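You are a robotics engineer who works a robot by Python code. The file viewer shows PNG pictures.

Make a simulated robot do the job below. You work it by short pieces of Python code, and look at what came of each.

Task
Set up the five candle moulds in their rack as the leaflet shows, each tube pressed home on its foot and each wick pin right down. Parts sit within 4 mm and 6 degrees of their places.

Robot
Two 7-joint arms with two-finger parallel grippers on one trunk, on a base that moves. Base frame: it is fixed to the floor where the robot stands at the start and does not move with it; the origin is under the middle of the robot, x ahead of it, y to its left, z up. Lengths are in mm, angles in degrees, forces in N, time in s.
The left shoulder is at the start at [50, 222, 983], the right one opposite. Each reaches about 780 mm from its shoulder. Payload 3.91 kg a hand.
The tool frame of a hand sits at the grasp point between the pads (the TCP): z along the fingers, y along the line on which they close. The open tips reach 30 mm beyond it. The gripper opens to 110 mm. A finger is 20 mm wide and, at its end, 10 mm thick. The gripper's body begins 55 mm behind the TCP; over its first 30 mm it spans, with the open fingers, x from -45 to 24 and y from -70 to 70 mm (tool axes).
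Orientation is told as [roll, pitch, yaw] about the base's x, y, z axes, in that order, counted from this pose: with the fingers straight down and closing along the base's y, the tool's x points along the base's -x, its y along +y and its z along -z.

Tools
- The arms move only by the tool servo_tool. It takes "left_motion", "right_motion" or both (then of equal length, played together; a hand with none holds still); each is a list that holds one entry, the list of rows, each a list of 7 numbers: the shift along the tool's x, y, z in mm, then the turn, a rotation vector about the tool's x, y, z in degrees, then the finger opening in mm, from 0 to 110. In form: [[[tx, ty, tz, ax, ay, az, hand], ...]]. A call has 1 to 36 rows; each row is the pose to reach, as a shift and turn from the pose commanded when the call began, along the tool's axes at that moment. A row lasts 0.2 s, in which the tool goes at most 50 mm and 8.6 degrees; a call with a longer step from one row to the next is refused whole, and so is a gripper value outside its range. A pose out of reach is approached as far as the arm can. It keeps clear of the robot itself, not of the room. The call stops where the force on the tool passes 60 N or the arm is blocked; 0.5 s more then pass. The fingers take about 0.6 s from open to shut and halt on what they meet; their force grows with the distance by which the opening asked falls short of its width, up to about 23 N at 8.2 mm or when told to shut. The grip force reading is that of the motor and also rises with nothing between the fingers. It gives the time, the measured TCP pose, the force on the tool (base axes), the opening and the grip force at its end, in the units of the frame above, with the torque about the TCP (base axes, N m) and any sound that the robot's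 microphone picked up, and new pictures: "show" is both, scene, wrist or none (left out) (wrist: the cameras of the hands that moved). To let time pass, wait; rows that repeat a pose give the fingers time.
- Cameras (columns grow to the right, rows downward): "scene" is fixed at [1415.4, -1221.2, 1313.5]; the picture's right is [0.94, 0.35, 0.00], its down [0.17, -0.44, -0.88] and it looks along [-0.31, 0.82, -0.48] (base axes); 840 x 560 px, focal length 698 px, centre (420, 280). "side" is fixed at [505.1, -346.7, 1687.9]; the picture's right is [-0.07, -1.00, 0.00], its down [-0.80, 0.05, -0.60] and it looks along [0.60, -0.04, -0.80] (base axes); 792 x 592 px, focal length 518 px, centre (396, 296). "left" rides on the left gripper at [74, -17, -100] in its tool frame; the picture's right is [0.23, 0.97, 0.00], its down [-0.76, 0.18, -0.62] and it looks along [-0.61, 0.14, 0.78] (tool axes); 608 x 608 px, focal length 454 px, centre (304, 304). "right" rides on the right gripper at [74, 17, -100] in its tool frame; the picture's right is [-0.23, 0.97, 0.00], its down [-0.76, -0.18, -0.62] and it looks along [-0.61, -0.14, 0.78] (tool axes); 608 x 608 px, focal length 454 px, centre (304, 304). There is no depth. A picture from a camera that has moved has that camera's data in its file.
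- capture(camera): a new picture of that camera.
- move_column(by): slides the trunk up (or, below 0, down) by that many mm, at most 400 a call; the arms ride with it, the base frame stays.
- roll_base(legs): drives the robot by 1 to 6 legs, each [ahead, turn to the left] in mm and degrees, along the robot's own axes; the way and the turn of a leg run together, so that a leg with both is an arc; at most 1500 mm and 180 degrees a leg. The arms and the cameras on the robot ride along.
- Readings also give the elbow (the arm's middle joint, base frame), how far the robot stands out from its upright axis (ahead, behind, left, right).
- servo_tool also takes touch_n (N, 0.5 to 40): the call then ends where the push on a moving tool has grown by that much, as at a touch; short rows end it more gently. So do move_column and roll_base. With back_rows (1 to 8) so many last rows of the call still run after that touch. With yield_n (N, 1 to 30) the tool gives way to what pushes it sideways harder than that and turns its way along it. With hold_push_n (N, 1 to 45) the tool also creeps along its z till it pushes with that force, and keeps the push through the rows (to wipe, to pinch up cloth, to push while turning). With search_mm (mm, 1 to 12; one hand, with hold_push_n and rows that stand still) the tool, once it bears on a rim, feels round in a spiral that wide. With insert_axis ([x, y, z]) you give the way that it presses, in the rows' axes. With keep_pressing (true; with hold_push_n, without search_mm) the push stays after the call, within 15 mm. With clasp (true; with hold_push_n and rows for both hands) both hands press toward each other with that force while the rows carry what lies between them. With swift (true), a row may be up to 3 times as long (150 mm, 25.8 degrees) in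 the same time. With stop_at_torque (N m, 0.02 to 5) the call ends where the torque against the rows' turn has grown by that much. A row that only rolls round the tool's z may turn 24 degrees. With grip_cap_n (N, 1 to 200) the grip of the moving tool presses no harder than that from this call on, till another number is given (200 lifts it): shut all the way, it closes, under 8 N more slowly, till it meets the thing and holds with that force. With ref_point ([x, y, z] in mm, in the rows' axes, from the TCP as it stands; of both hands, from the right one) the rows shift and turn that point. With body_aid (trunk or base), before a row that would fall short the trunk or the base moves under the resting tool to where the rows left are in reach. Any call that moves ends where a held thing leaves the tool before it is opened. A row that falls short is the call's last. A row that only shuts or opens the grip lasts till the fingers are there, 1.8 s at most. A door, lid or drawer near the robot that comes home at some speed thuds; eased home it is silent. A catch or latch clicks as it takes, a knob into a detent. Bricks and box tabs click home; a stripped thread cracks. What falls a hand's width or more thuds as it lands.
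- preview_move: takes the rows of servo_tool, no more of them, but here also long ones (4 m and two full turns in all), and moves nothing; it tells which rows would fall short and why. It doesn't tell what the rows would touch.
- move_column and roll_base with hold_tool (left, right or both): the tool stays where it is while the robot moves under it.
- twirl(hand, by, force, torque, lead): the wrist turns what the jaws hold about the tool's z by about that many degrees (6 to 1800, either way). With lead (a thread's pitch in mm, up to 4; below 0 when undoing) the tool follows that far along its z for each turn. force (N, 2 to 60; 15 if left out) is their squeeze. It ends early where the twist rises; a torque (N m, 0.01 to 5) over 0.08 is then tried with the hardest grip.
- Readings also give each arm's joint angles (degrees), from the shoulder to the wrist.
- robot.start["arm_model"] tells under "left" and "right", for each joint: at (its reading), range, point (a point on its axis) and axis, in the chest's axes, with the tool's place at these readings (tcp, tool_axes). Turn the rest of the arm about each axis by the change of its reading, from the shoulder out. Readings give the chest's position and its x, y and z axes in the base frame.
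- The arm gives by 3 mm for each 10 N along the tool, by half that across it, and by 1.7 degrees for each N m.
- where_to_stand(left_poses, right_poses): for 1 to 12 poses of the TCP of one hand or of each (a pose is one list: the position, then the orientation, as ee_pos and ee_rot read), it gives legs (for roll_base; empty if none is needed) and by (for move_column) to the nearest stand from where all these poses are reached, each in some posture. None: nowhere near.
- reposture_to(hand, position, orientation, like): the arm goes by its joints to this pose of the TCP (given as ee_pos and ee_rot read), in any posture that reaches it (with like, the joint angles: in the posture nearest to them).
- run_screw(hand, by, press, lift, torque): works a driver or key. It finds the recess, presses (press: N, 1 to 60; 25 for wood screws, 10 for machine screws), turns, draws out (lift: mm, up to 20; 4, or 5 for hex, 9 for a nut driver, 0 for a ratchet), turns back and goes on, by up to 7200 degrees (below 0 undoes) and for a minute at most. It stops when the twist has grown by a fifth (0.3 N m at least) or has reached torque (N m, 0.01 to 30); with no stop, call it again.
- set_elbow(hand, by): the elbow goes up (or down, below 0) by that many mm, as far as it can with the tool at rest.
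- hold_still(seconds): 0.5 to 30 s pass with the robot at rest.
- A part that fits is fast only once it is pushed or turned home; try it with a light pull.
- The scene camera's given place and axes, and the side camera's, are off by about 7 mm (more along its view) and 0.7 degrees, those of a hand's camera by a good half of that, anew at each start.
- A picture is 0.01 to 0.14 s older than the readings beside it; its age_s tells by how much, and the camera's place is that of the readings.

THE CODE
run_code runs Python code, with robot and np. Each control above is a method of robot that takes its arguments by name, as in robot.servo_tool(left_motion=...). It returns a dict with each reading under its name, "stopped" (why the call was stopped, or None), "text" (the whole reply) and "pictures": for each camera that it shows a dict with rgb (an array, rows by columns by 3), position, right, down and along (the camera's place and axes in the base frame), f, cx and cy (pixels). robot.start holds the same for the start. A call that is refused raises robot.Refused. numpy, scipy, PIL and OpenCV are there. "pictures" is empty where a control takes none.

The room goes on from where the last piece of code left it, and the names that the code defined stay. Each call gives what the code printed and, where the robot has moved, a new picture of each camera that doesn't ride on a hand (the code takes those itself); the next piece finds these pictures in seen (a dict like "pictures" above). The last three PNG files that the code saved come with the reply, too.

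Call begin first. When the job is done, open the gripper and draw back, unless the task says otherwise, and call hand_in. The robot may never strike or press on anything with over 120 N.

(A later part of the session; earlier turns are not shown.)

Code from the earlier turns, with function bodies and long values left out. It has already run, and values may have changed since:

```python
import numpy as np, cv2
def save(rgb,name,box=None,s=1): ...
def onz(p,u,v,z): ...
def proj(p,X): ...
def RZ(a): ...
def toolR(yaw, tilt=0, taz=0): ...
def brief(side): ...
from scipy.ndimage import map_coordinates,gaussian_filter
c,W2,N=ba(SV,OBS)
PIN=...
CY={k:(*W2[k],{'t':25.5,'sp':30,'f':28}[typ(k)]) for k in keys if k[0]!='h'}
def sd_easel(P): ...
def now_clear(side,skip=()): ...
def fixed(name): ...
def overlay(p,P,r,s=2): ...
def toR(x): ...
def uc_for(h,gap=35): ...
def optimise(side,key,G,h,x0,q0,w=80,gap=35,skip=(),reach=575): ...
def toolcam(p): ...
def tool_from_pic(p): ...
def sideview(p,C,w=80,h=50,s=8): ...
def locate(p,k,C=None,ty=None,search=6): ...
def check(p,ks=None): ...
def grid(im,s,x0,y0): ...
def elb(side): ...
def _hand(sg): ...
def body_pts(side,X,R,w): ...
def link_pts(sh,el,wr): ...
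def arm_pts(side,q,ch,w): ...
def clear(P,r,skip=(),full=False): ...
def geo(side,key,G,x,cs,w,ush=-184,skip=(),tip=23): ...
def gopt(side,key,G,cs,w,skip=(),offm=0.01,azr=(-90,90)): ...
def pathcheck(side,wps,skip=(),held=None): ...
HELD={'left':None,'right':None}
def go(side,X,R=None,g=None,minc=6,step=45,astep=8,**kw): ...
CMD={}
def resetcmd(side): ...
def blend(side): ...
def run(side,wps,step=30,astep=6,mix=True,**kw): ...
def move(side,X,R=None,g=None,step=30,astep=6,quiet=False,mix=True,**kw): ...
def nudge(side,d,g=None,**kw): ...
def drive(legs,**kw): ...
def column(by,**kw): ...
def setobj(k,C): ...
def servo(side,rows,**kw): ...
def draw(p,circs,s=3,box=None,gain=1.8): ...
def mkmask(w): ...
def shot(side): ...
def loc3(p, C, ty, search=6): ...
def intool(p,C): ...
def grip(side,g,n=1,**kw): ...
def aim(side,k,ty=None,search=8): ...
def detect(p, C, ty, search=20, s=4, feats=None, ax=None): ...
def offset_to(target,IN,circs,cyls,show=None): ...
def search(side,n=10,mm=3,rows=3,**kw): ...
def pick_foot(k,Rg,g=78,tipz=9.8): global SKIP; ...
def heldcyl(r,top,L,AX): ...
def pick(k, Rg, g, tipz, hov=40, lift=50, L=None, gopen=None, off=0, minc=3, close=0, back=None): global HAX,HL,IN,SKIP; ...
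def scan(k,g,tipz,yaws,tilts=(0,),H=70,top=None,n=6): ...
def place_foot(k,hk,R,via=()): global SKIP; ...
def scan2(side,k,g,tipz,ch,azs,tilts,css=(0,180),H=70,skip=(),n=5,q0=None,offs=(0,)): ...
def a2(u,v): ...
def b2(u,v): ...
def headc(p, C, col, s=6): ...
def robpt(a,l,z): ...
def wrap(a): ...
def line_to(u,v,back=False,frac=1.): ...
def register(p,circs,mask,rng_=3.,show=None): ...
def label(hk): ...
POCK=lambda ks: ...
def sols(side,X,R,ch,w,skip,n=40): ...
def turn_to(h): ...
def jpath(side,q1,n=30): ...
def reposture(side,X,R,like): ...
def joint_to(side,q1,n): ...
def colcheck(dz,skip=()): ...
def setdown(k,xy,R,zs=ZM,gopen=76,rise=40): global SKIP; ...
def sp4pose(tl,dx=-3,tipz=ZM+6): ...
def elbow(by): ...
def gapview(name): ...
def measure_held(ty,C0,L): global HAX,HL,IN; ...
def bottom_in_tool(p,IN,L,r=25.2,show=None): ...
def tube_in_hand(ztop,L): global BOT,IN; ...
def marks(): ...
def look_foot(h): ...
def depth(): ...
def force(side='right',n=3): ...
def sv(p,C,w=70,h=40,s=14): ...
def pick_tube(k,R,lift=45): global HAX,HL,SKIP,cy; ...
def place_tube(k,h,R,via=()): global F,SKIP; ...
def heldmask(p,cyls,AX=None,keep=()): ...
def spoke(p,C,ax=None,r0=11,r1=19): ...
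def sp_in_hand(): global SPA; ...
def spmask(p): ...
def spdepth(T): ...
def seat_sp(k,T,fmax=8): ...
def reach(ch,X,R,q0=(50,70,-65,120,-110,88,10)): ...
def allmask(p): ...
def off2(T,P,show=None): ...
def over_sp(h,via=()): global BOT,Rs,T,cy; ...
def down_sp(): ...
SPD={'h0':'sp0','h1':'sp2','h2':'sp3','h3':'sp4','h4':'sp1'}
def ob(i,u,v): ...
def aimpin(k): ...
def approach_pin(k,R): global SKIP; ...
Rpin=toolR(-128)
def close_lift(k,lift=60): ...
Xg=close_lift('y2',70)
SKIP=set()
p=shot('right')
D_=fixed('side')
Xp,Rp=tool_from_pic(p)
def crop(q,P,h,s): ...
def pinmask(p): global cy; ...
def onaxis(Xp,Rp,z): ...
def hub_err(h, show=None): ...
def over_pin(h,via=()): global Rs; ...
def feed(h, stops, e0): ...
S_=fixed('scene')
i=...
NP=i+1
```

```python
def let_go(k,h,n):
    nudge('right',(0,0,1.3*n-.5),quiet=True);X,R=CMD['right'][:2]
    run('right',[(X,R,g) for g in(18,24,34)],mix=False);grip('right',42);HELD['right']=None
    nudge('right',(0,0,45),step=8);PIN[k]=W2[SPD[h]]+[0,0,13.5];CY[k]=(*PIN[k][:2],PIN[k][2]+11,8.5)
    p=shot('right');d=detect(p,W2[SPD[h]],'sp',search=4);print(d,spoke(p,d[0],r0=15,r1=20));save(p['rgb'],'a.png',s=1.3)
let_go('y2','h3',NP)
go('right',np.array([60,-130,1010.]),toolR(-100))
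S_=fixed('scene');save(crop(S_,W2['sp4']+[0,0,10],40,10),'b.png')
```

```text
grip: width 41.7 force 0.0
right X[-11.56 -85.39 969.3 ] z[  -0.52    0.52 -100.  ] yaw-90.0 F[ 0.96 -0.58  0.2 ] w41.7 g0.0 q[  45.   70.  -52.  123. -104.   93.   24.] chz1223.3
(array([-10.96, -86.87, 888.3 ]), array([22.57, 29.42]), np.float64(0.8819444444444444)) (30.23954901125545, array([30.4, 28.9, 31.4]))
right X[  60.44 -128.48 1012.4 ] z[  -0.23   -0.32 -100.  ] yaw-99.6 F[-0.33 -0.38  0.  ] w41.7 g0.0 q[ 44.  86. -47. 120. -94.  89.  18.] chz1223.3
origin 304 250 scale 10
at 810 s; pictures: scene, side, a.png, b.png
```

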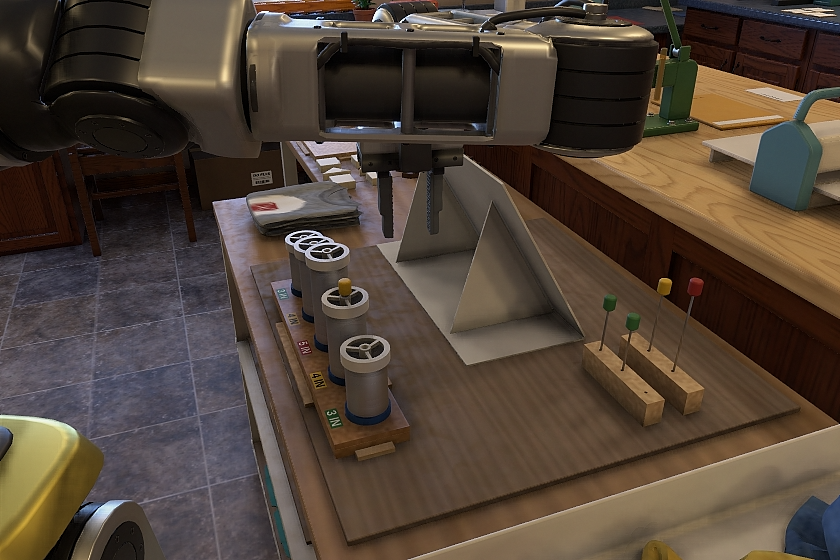

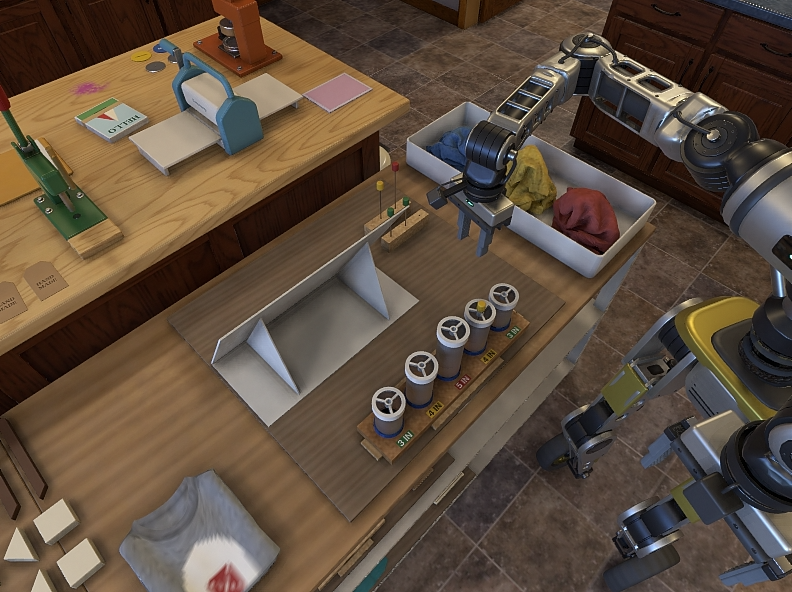

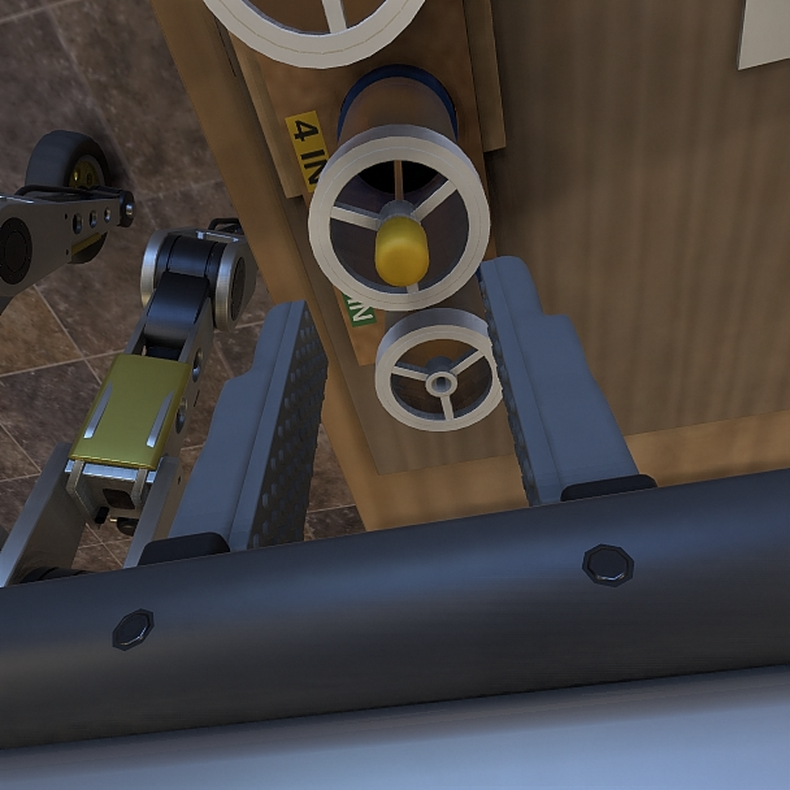

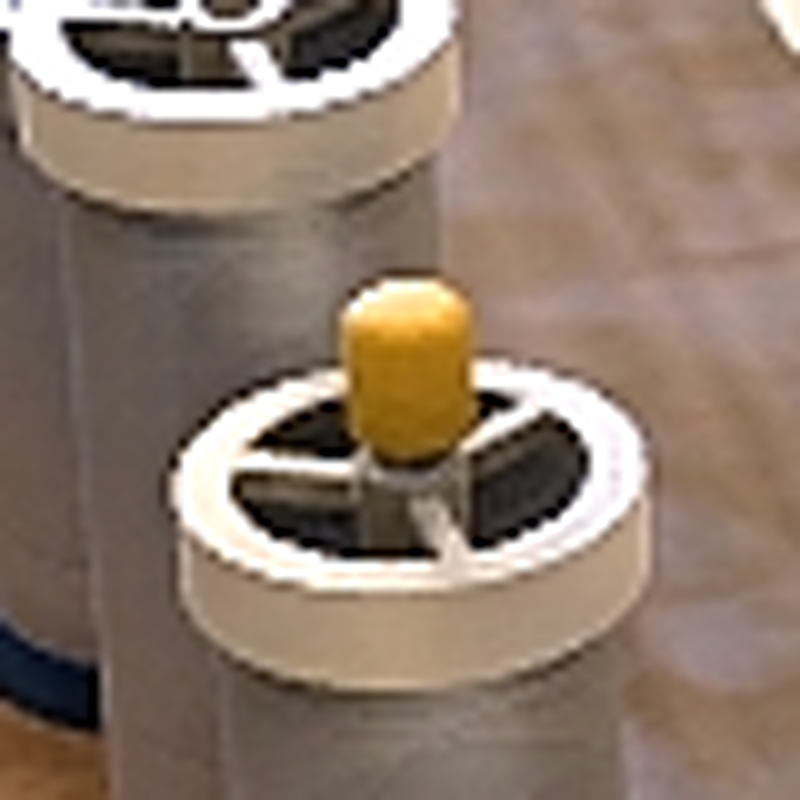

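```python
PL_={'g':110.2,'y':135.4,'r':160.9}
def tip_px(p,L):
    # follow the rod in the hand picture to its end
    tc=toolcam(p);im=np.log(np.asarray(p['rgb']).astype(np.float32)+15)
    zs=np.arange(50,L+14,.5);ys=np.arange(-6,6.01,.1);side=np.cross([0,0,1.],np.array([0,0,L])-tc['position']);side/=np.linalg.norm(side)
    P_=zs[:,None,None]*np.array([0,0,1.])+ys[None,:,None]*side;uv=proj(tc,P_)-.5
    I=np.stack([map_coordinates(im[...,c],[uv[...,1],uv[...,0]],order=1) for c in range(3)],-1)
    E=np.linalg.norm(I[:,4:]-I[:,:-4],axis=2);E=np.pad(E,((0,0),(2,2)));Rr=np.minimum(np.roll(E,15,1),np.roll(E,-15,1))
    sel=zs<L-10;best=(-1,)
    for a in np.arange(-2,2.01,.1):
        for b in np.arange(-3.5,3.51,.1):
            y=a+(b-a)*(zs-23)/(L-23);v=Rr[np.arange(len(zs)),np.clip(np.round((y+6)*10).astype(int),0,120)]
            s=np.clip(v[sel],0,.3).mean()
            if s>best[0]:best=(s,a,b,v)
    return best[1],best[2],side
def show_tip(k,Xg,z0):
    global p,S_,D_,Xp,Rp,L_,ORG
    L_=Xg[2]-z0+PL_[k[0]]-1.3
    p=shot('right');S_=fixed('scene');D_=fixed('side');Xp,Rp=tool_from_pic(p);Pt=Xp+Rp@[0,0,L_];ims=[]
    for q in(p,S_,D_):
        uv=proj(q,Pt);o=crop(q,Pt,25,10);c=(uv-np.floor(uv)+25)*10;print('   expected',uv);cv2.drawMarker(o,(int(c[0]),int(c[1])),(0,255,0),cv2.MARKER_CROSS,9);ims.append(o)
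    save(np.hstack(ims),'b.png');print('L',L_,'line',tip_px(p,L_),'head',onz(toolcam(p),*headc(p,Xp+Rp@[0,0,Xg[2]-z0],k[0])[0],Xg[2]-z0))
def fetch(k,out=(170,-250,980)):
    global SKIP,Xg
    z0=PIN[k][2];approach_pin(k,Rpin);Xg=close_lift(k,70);del CY[k];SKIP=set()
    HELD['right']=heldcyl(3,np.array([0,0,30.]),PL_[k[0]]-5,np.array([0,0,1.]))
    return z0
go('right',np.array([200,-230,1000.]),Rpin,g=42)
go('right',np.array([310,-230,985.]),Rpin,g=42)
z0=fetch('g2')
go('right',np.array([170,-250,960.]),toolR(-100));show_tip('g2',Xg,z0)
```

```text
right X[ 203.05 -230.74  999.9 ] z[  -0.08   -0.38 -100.  ] yaw-128.2 F[-0.56  1.03  0.7 ] w41.7 g0.0 q[ 38. 103. -55.  98. -82.  73.  11.] chz1223.3
right X[ 309.59 -232.68  983.7 ] z[  -0.32   -0.41 -100.  ] yaw-128.1 F[ 0.4  -0.75 -0.5 ] w41.7 g0.1 q[ 42.  85. -46.  63. -92.  85.  -9.] chz1223.3
right X[ 314.28 -221.61  941.4 ] z[   0.46    0.3  -100.  ] yaw-128.1 F[ 0.78 -0.02  1.  ] w41.7 g0.1 q[ 40.  79. -47.  58. -94.  80. -11.] chz1224.0
   g2 off map [0.05 0.23] area 268
right X[ 315.61 -222.52  906.4 ] z[   0.46    0.3  -100.  ] yaw-128.1 F[ 0.84  0.19 -0.7 ] w41.7 g0.2 q[ 38.  76. -48.  54. -94.  76. -12.] chz1224.0
   g2 off map [-0.77 -0.04] area 277
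right X[ 315.78 -222.94  884.5 ] z[   0.11    0.14 -100.  ] yaw-127.9 F[ 0.02  0.78 -0.9 ] w41.7 g0.1 q[ 39.  74. -52.  51. -92.  73. -13.] chz1225.2
   g2 off map [-0.24 -1.01] area 284
  left over [ 0.17 -0.49]
   g2 off map [0.34 0.32] area 284
  left over [-0.58  0.43]
grip: width 14.9 force 22.7
F [ 0.34 -0.04 -0.14]
right X[ 315.85 -224.07  918.2 ] z[   0.38   -0.08 -100.  ] yaw-128.1 F[0.1  0.71 0.1 ] w14.9 g22.9 q[ 41.  78. -51.  55. -92.  77. -12.] chz1225.2
right X[ 315.73 -224.36  954.  ] z[   0.25    0.03 -100.  ] yaw-128.1 F[-0.4  -0.45 -0.6 ] w14.9 g23.0 q[ 43.  81. -50.  59. -93.  81. -10.] chz1225.2
right X[ 167.87 -247.05  959.7 ] z[   0.    0. -100.] yaw-100.1 F[-0.32 -0.52  0.3 ] w14.9 g23.6 q[ 35. 107. -62. 106. -83.  61. -12.] chz1225.4
origin 281 113 scale 10
   expected [306.73 138.54]
origin 507 354 scale 10
   expected [532.27 379.05]
origin 436 214 scale 10
   expected [461.11 239.44]
L 131.39707951114724 line (np.float64(0.7000000000000024), np.float64(0.5000000000000036), array([ 0.2 , -0.98,  0.  ])) head [ 2.23 -1.14 22.5 ]
at 824 s; pictures: scene, side, a.png, b.png
```

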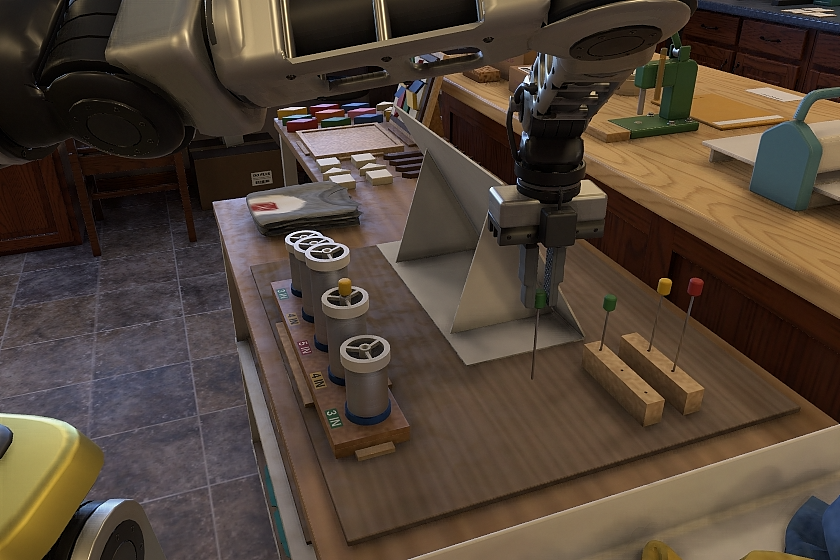

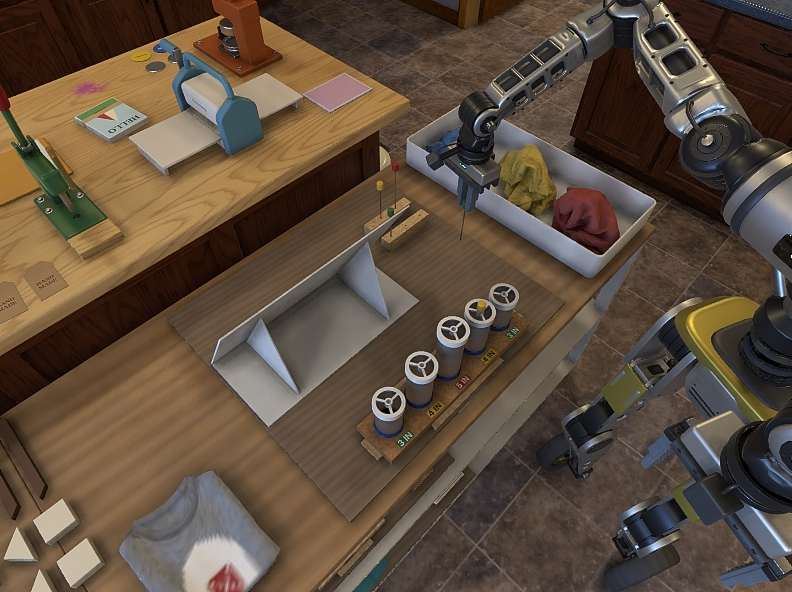

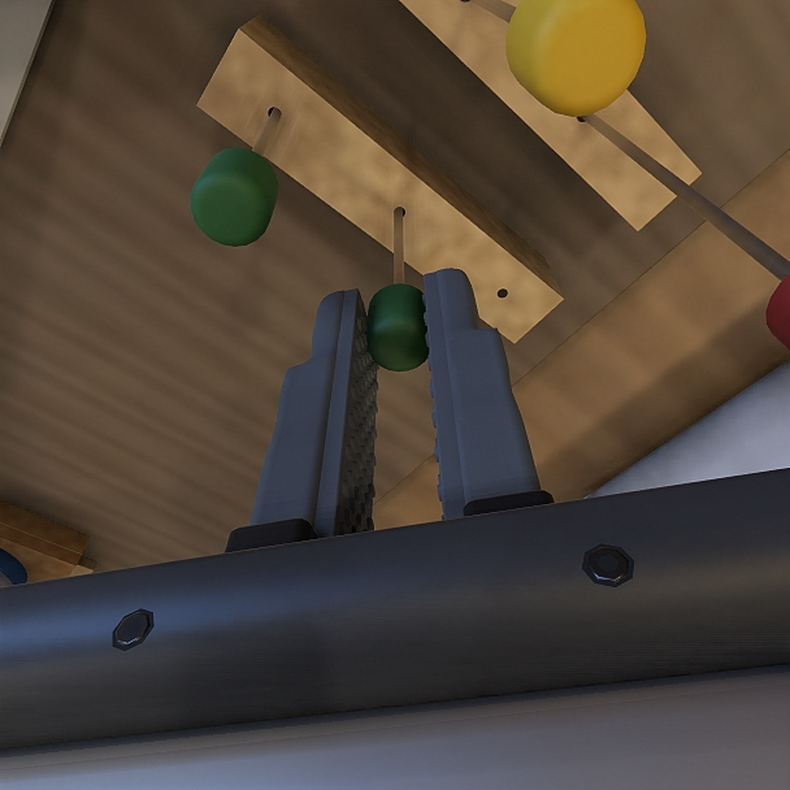

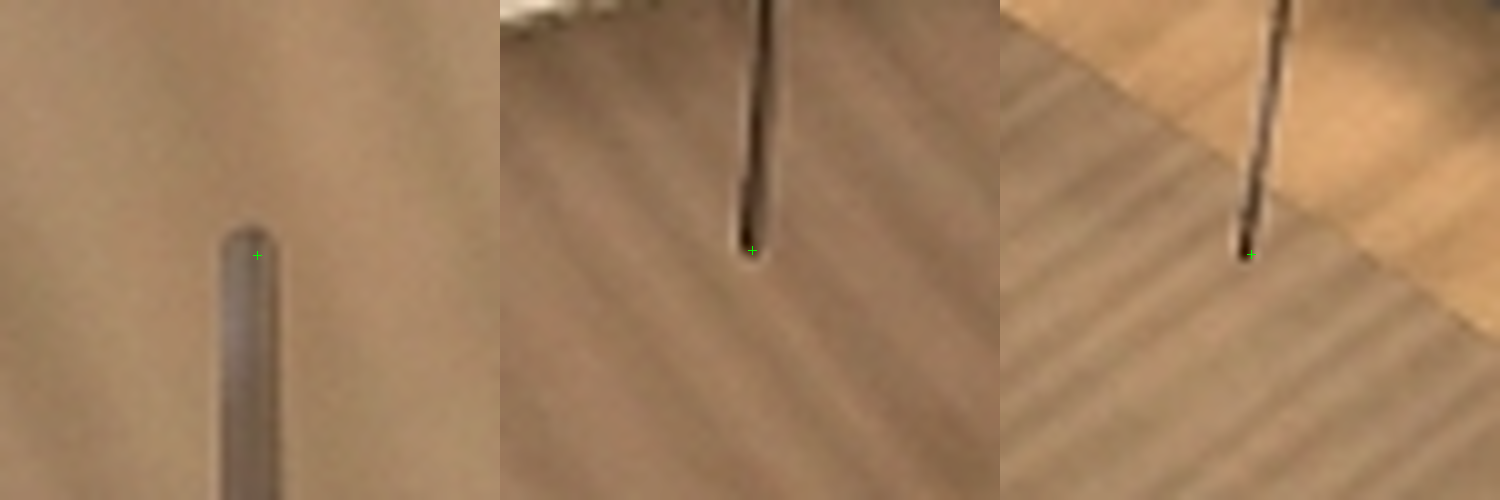

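```python
TIP=onz(toolcam(p),305.9,138.3,L_);HEAD=np.array([0.4,-0.6,22.5]);print(TIP)
def put_pin(k,h,via):
    e,em,tz=over_pin(h,via=via)
    if np.hypot(*e)>1.3:raise RuntimeError('off centre')
    e0=np.clip(e-em,-1,1);full=PL_[k[0]]-13.1
    stops=[15]+list(np.linspace(15,full-31,int((full-46)/25)+2)[1:])
    tz=feed(h,stops,e0)
    if tz>-stops[-1]+4:raise RuntimeError('early touch')
    tz=feed(h,(full-20,full-7,full+6),e0);print('in by',-tz,'expected',full)
    if abs(tz+full)>3:raise RuntimeError('depth')
    for i in range(5):
        r=nudge('right',(0,0,-1.3),quiet=True);f=force();e,em,tz=hub_err(h,'b.png' if i>1 else None);print('F',f,r.get('heard',''))
        if f[2]>8:break
    let_go(k,h,i+1)
go('right',np.array([120,-200,1030.]),toolR(-90))
put_pin('g2','h4',via=[(50,-170,1030)])
```

```text
[  0.22  -0.4  131.4 ]
right X[ 116.63 -200.54 1032.  ] z[   0.52   -0.   -100.  ] yaw-90.1 F[-0.45  0.4  -1.5 ] w14.9 g23.6 q[ 38. 106. -48. 117. -83.  76.  -8.] chz1225.4
right X[  47.1  -168.71 1027.9 ] z[   0.17    0.17 -100.  ] yaw-90.1 F[ 1.   -0.08 -1.  ] w14.9 g22.7 q[ 37.  99. -42. 128. -88.  81.   8.] chz1225.4
right X[ -10.38 -169.49 1020.8 ] z[   0.17    0.17 -100.  ] yaw-90.1 F[ 0.23 -0.2  -0.4 ] w14.9 g23.2 q[ 36.  95. -41. 138. -92.  84.  22.] chz1225.4
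right X[  -9.36 -167.72 1008.2 ] z[   0.17    0.17 -100.  ] yaw-90.1 F[0.13 0.15 0.3 ] w14.9 g22.6 q[ 34.  94. -42. 138. -94.  82.  22.] chz1225.4
  hub from axis [-1.57  0.68] map from axis [-1.55  1.09] q 0.87 tip over hub 11.6
  hub from axis [0.9 0.6] map from axis [0.62 1.07] q 0.88 tip over hub 6.5
  hub from axis [ 0.44 -0.67] map from axis [ 0.19 -0.42] q 0.88 tip over hub 1.3
origin 232 61 scale 5
  hub from axis [ 0.44 -0.67] map from axis [ 0.19 -0.42] q 0.88 tip over hub 1.3
  hub from axis [-0.52 -0.18] map from axis [-0.94  0.03] q 0.88 tip over hub -14.1
  hub from axis [0.15 0.12] map from axis [-0.48 -0.1 ] q 0.85 tip over hub -32.0
  hub from axis [ 0.04 -0.84] map from axis [-0.36 -1.01] q 0.7 tip over hub -47.7
  hub from axis [0.17 0.44] map from axis [-0.01  1.14] q 0.6 tip over hub -67.5
origin 231 117 scale 5
  hub from axis [0.17 0.43] map from axis [-0.01  1.13] q 0.58 tip over hub -67.5
  hub from axis [-0.21  0.42] map from axis [-0.43  1.23] q 0.56 tip over hub -77.5
  hub from axis [ 0.17 -0.73] map from axis [-0.79 -0.86] q 0.53 tip over hub -88.9
  !! stopped in row 6 (right hand): the force on the tool changed by as much as was asked; the commanded pose now l {}
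  hub from axis [-0.   -0.91] map from axis [-0.97 -0.9 ] q 0.54 tip over hub -95.2
origin 232 155 scale 5
touch at -95.1513655384822 right X[ -10.96 -165.91  900.  ] z[   0.18    0.35 -100.  ] yaw-90.1 F[-0.47  0.68  0.9 ] w14.9 g23.4 q[  23.   85.  -53.  131. -114.   71.   24.] chz1225.4
in by 95.1513655384822 expected 97.10000000000001
  hub from axis [ 0.02 -0.91] map from axis [-0.94 -0.88] q 0.53 tip over hub -95.2
F [ 0.13 -0.08  2.78] 
  hub from axis [ 0.06 -0.99] map from axis [-0.91 -0.97] q 0.53 tip over hub -95.2
F [ 0.19 -0.28  5.06] 
  hub from axis [ 0.12 -1.1 ] map from axis [-0.85 -1.14] q 0.53 tip over hub -95.3
origin 233 156 scale 5
F [-0.03 -0.38  7.64] 
  hub from axis [ 0.5  -0.03] map from axis [ 0.09 -0.6 ] q 0.53 tip over hub -96.9
origin 233 155 scale 5
F [ 0.29 -0.34 12.63] 
grip: width 42.1 force 0.2
right X[ -10.85 -166.54  944.4 ] z[  -0.      0.52 -100.  ] yaw-90.0 F[-0.22  0.06  0.3 ] w42.1 g0.1 q[  27.   89.  -48.  135. -106.   75.   23.] chz1224.0
(array([ -11.08, -167.92,  862.9 ]), array([22.63, 29.51]), np.float64(0.8958333333333334)) (29.565388412922104, array([29.3, 28.2, 31.2]))
at 849 s; pictures: scene, side, b.png, a.png
```

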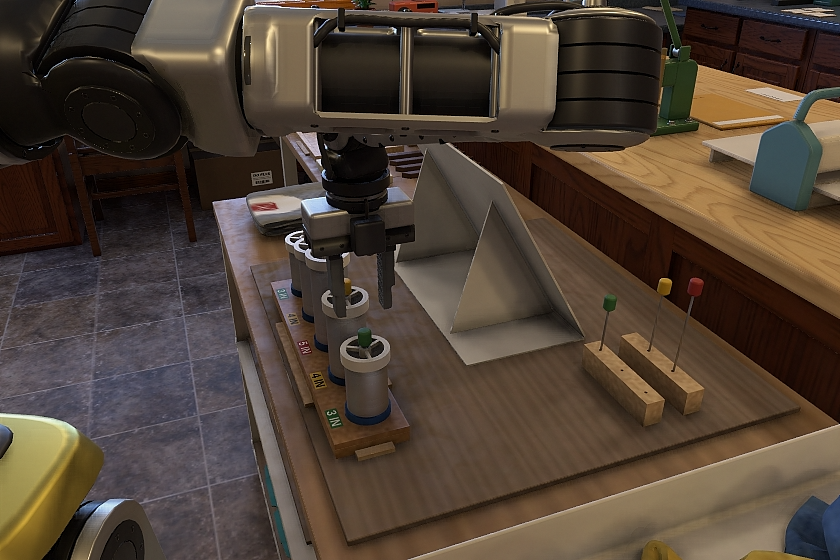

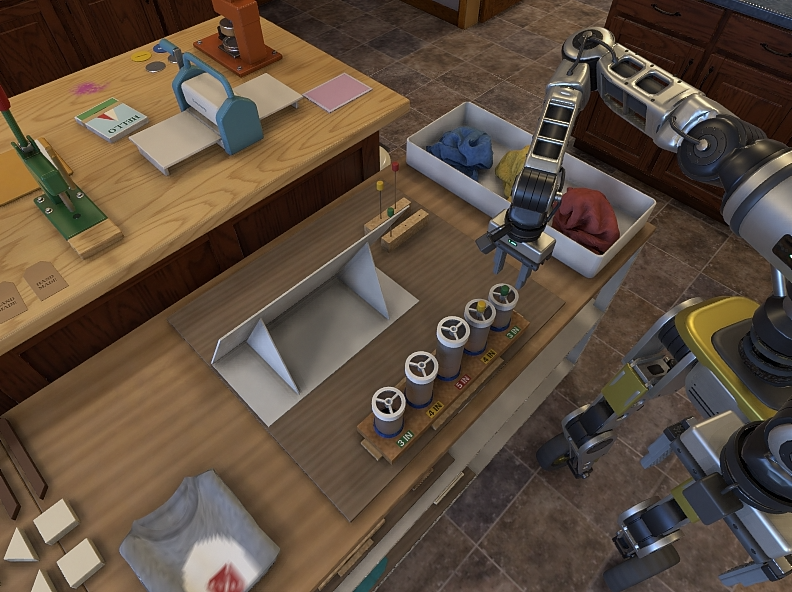

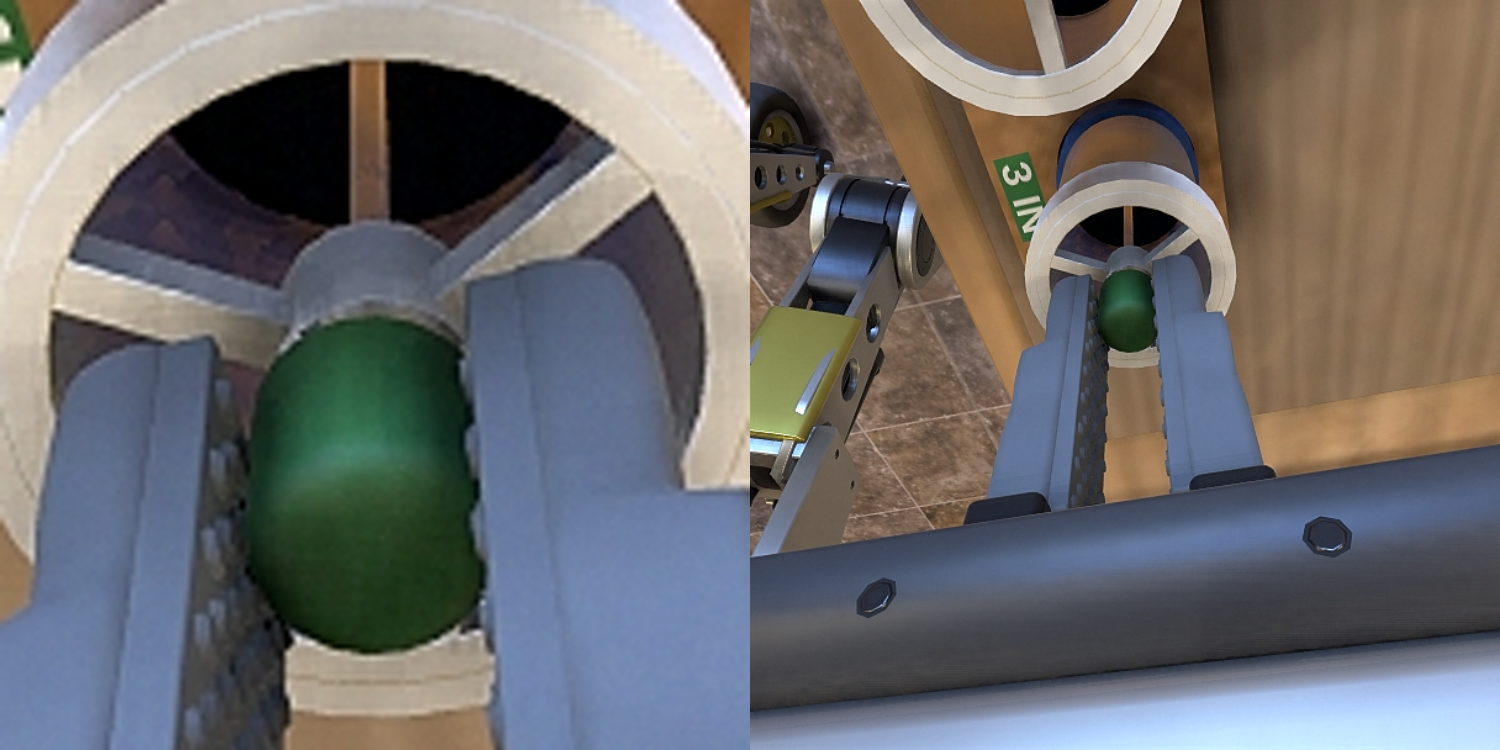

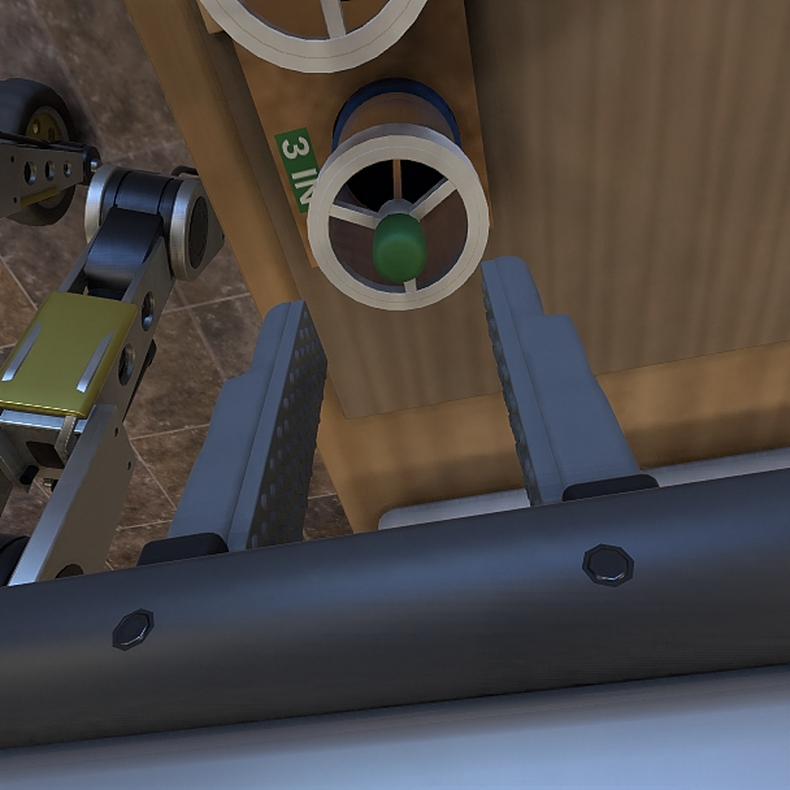

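```python
go('right',np.array([10,-170,1000.]),toolR(-95))
go('right',np.array([200,-230,1000.]),Rpin,g=42)
go('right',np.array([310,-190,985.]),Rpin,g=42)
z0=fetch('g1')
go('right',np.array([290,-230,965.]),Rpin)
go('right',np.array([170,-250,960.]),toolR(-100));show_tip('g1',Xg,z0)
```

```text
right X[  10.96 -169.64 1001.7 ] z[  -0.36   -0.14 -100.  ] yaw-95.1 F[ 0.06  0.22 -0.2 ] w42.1 g0.0 q[ 32.  96. -42. 134. -93.  79.  22.] chz1224.0
right X[ 199.01 -230.78  999.2 ] z[  -0.46   -0.31 -100.  ] yaw-127.7 F[ 0.05 -0.85  0.2 ] w42.1 g0.0 q[ 30. 105. -50.  99. -79.  70.  11.] chz1224.0
right X[ 312.63 -190.97  983.5 ] z[  -0.32   -0.41 -100.  ] yaw-127.7 F[0.06 0.22 1.2 ] w42.1 g0.1 q[  47.   75.  -40.   58. -102.   91.   -8.] chz1223.1
right X[ 317.31 -171.76  942.6 ] z[  -0.21   -0.28 -100.  ] yaw-128.0 F[ 0.46 -0.54 -0.5 ] w42.1 g0.1 q[  48.   69.  -42.   50. -106.   87.  -10.] chz1223.1
   g1 off map [-0.7  -1.23] area 267
right X[ 315.29 -173.44  906.9 ] z[  -0.11   -0.14 -100.  ] yaw-128.0 F[ 0.16 -0.27  0.3 ] w42.1 g0.1 q[  44.   67.  -42.   48. -105.   82.  -11.] chz1223.1
   g1 off map [-0.73  0.31] area 275
right X[ 316.34 -174.51  883.  ] z[  -0.21   -0.28 -100.  ] yaw-128.0 F[ 0.15 -1.2  -0.6 ] w42.1 g0.2 q[  43.   64.  -43.   44. -105.   80.  -13.] chz1223.1
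   g1 off map [-0.78  0.99] area 287
  left over [0.46 0.19]
   g1 off map [-1.03 -0.17] area 287
  left over [-0.7  -0.48]
grip: width 14.6 force 20.6
F [ 0.09 -0.12  0.03]
right X[ 317.75 -173.22  918.6 ] z[   0.19    0.52 -100.  ] yaw-128.2 F[ 0.46  0.53 -0.1 ] w14.6 g20.9 q[  45.   68.  -42.   49. -105.   84.  -11.] chz1223.1
right X[ 316.88 -172.85  953.8 ] z[   0.32    0.41 -100.  ] yaw-128.2 F[-0.1   0.49  0.3 ] w14.6 g21.4 q[  48.   70.  -42.   52. -105.   88.   -9.] chz1223.1
right X[ 289.95 -230.16  965.9 ] z[   0.32    0.41 -100.  ] yaw-128.2 F[ 0.72 -0.24 -0.1 ] w14.6 g21.2 q[ 31.  88. -42.  70. -88.  79.  -5.] chz1223.1
right X[ 168.32 -248.51  960.1 ] z[  -0.2    -0.14 -100.  ] yaw-100.0 F[-0.44  1.32 -0.9 ] w14.6 g21.4 q[ 25. 109. -55. 106. -80.  58. -14.] chz1223.1
origin 281 113 scale 10
   expected [306.76 138.14]
origin 508 353 scale 10
   expected [533.29 378.4 ]
origin 435 214 scale 10
   expected [460.19 239.29]
L 132.08587187043383 line (np.float64(0.5000000000000022), np.float64(0.5000000000000036), array([ 0.2 , -0.98,  0.  ])) head [ 1.55 -1.22 23.19]
at 866 s; pictures: scene, side, a.png, b.png
```

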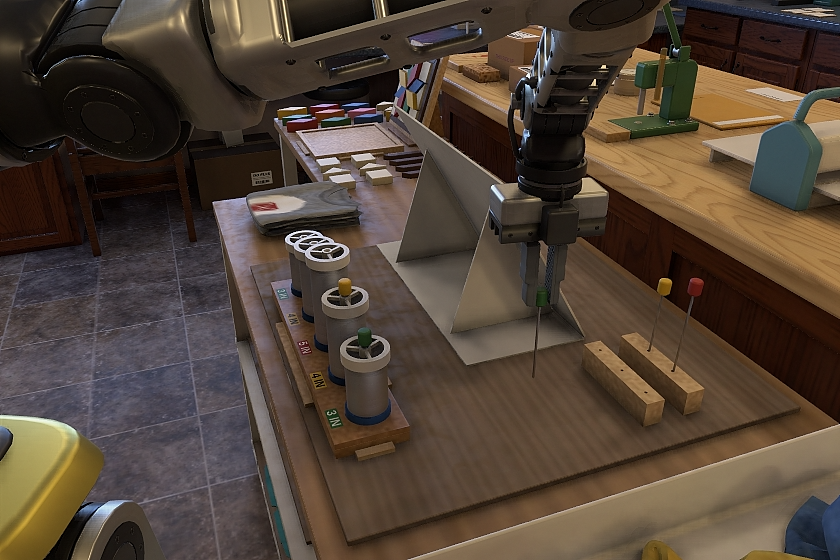

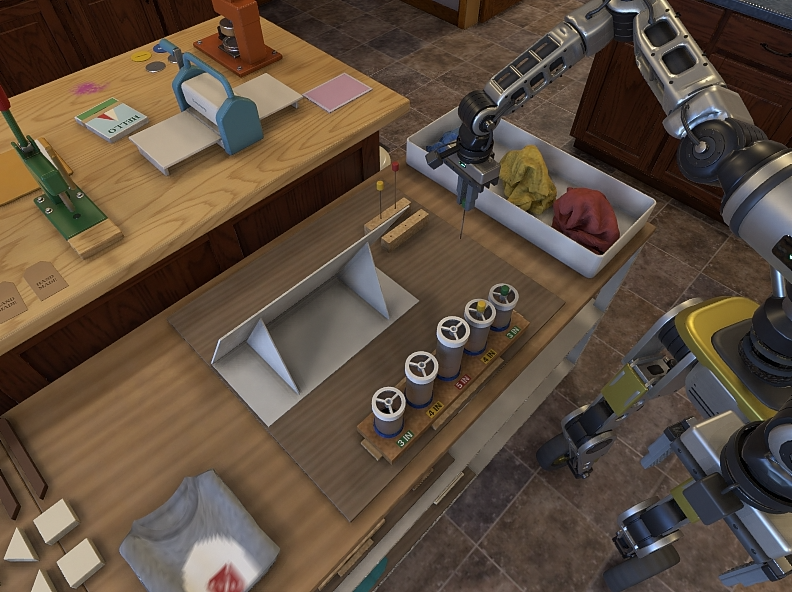

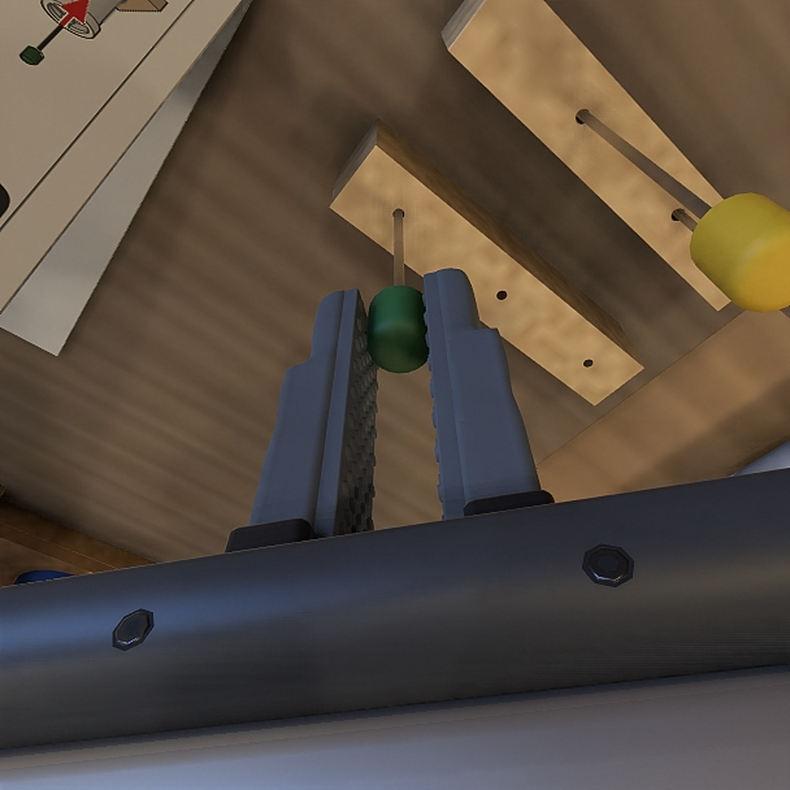

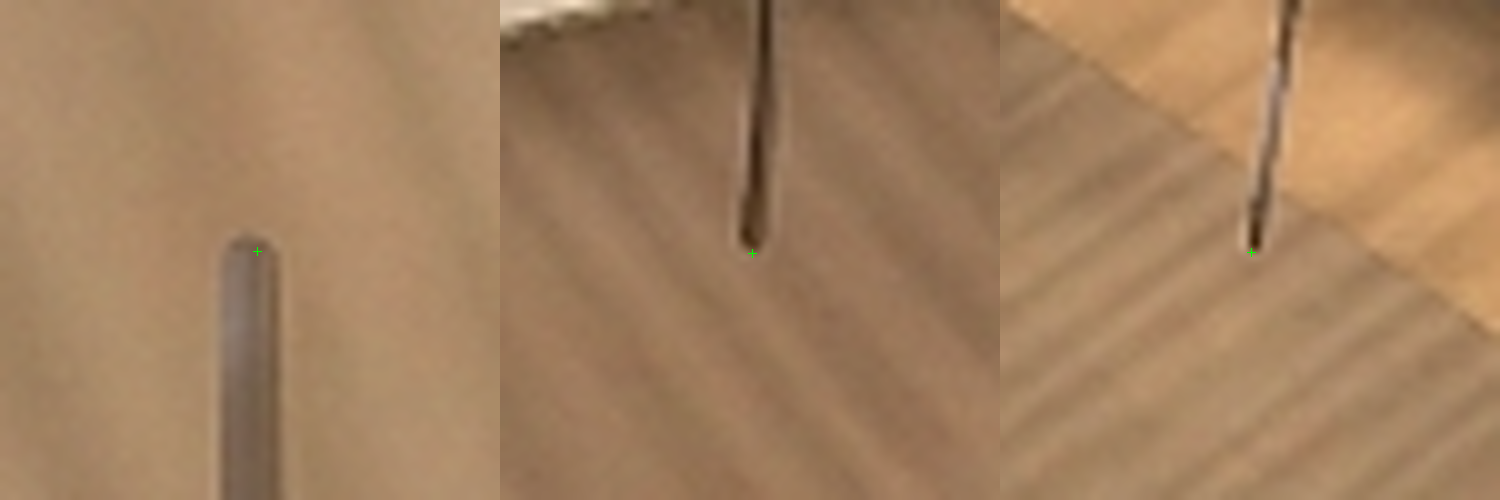

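```python
TIP=onz(toolcam(p),305.9,139.1,131.6);HEAD=np.array([0.,-0.6,22.7]);print(TIP)
go('right',np.array([110,-200,1040.]),toolR(-90))
put_pin('g1','h0',via=[(65,-100,1050),(55,140,1040)])
```

```text
[ -0.24  -0.5  131.6 ]
right X[ 110.4  -200.65 1041.6 ] z[   0.      0.52 -100.  ] yaw-90.1 F[-0.23  0.2   1.  ] w14.6 g20.5 q[ 27. 111. -39. 118. -78.  72.  -9.] chz1223.1
right X[  64.56  -98.25 1050.1 ] z[   0.18    0.35 -100.  ] yaw-90.1 F[ 0.21  0.08 -0.6 ] w14.6 g21.2 q[ 36.  72. -25. 115. -99. 108.   9.] chz1225.6
right X[  54.08  138.16 1041.1 ] z[   0.52    0.   -100.  ] yaw-90.0 F[-0.41 -0.17  0.4 ] w14.6 g21.0 q[  78.   30.  -62.   59. -111.  102.   -1.] chz1223.5
right X[ -10.46  158.4  1022.5 ] z[   0.35    0.   -100.  ] yaw-90.0 F[ 0.28  0.02 -0.2 ] w14.6 g20.3 q[  76.   25.  -64.   62. -111.  101.    8.] chz1223.5
right X[ -10.69  159.8  1010.1 ] z[   0.17    0.17 -100.  ] yaw-90.0 F[-0.35 -0.09  0.6 ] w14.6 g21.2 q[  74.   25.  -64.   62. -112.  100.    8.] chz1223.5
  hub from axis [-0.41  2.04] map from axis [-0.16  2.05] q 0.79 tip over hub 11.1
  hub from axis [ 0.26 -0.73] map from axis [ 0.71 -0.85] q 0.78 tip over hub 4.3
  hub from axis [0.75 0.14] map from axis [1.38 0.08] q 0.78 tip over hub 3.3
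origin 232 59 scale 5
  hub from axis [0.75 0.14] map from axis [1.38 0.06] q 0.78 tip over hub 3.3
  hub from axis [-0.38  0.27] map from axis [-0.28 -0.01] q 0.81 tip over hub -15.2
  hub from axis [-0.45  0.43] map from axis [-0.5   0.05] q 0.76 tip over hub -31.6
  hub from axis [-0.04  0.41] map from axis [0.1  0.77] q 0.59 tip over hub -48.8
  hub from axis [ 0.31 -0.82] map from axis [ 1.01 -1.23] q 0.49 tip over hub -65.0
origin 232 118 scale 5
  hub from axis [ 0.32 -0.8 ] map from axis [ 1.01 -1.23] q 0.49 tip over hub -65.0
  hub from axis [-0.13  0.35] map from axis [0.55 0.24] q 0.46 tip over hub -77.1
  hub from axis [0.21 0.5 ] map from axis [1.21 0.25] q 0.42 tip over hub -91.9
  !! stopped in row 6 (right hand): the force on the tool changed by as much as was asked; the commanded pose now l {}
  hub from axis [-0.05  0.39] map from axis [ 0.85 -0.07] q 0.44 tip over hub -96.9
origin 231 155 scale 5
touch at -96.94742508015804 right X[-11.87 161.64 900.2 ] z[   0.17    0.17 -100.  ] yaw-90.0 F[0.77 0.12 0.8 ] w14.6 g21.3 q[  66.   22.  -68.   54. -115.   87.    4.] chz1223.5
in by 96.94742508015804 expected 97.10000000000001
  hub from axis [0.06 0.38] map from axis [ 0.98 -0.11] q 0.44 tip over hub -97.0
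F [-0.05 -0.03  2.16] 
  hub from axis [0.1  0.36] map from axis [ 1.01 -0.18] q 0.42 tip over hub -97.1
F [-0.11 -0.55  6.01] 
  hub from axis [0.13 0.21] map from axis [ 1.05 -0.31] q 0.42 tip over hub -97.1
origin 232 156 scale 5
F [-0.06 -0.64  7.77] 
  hub from axis [ 0.16 -0.41] map from axis [ 1.14 -0.62] q 0.42 tip over hub -96.5
origin 232 157 scale 5
F [ 0.31 -0.78  9.1 ] 
grip: width 41.5 force 0.0
right X[-10.84 161.   944.7 ] z[   0.35    0.17 -100.  ] yaw-90.0 F[-0.43  0.11 -0.2 ] w41.5 g0.1 q[  70.   24.  -67.   58. -114.   92.    6.] chz1223.7
(array([-13.19, 160.84, 862.9 ]), array([22.51, 29.4 ]), np.float64(0.7847222222222222)) (31.405068941361808, array([31.2, 29.2, 33.8]))
at 894 s; pictures: scene, side, b.png, a.png
```

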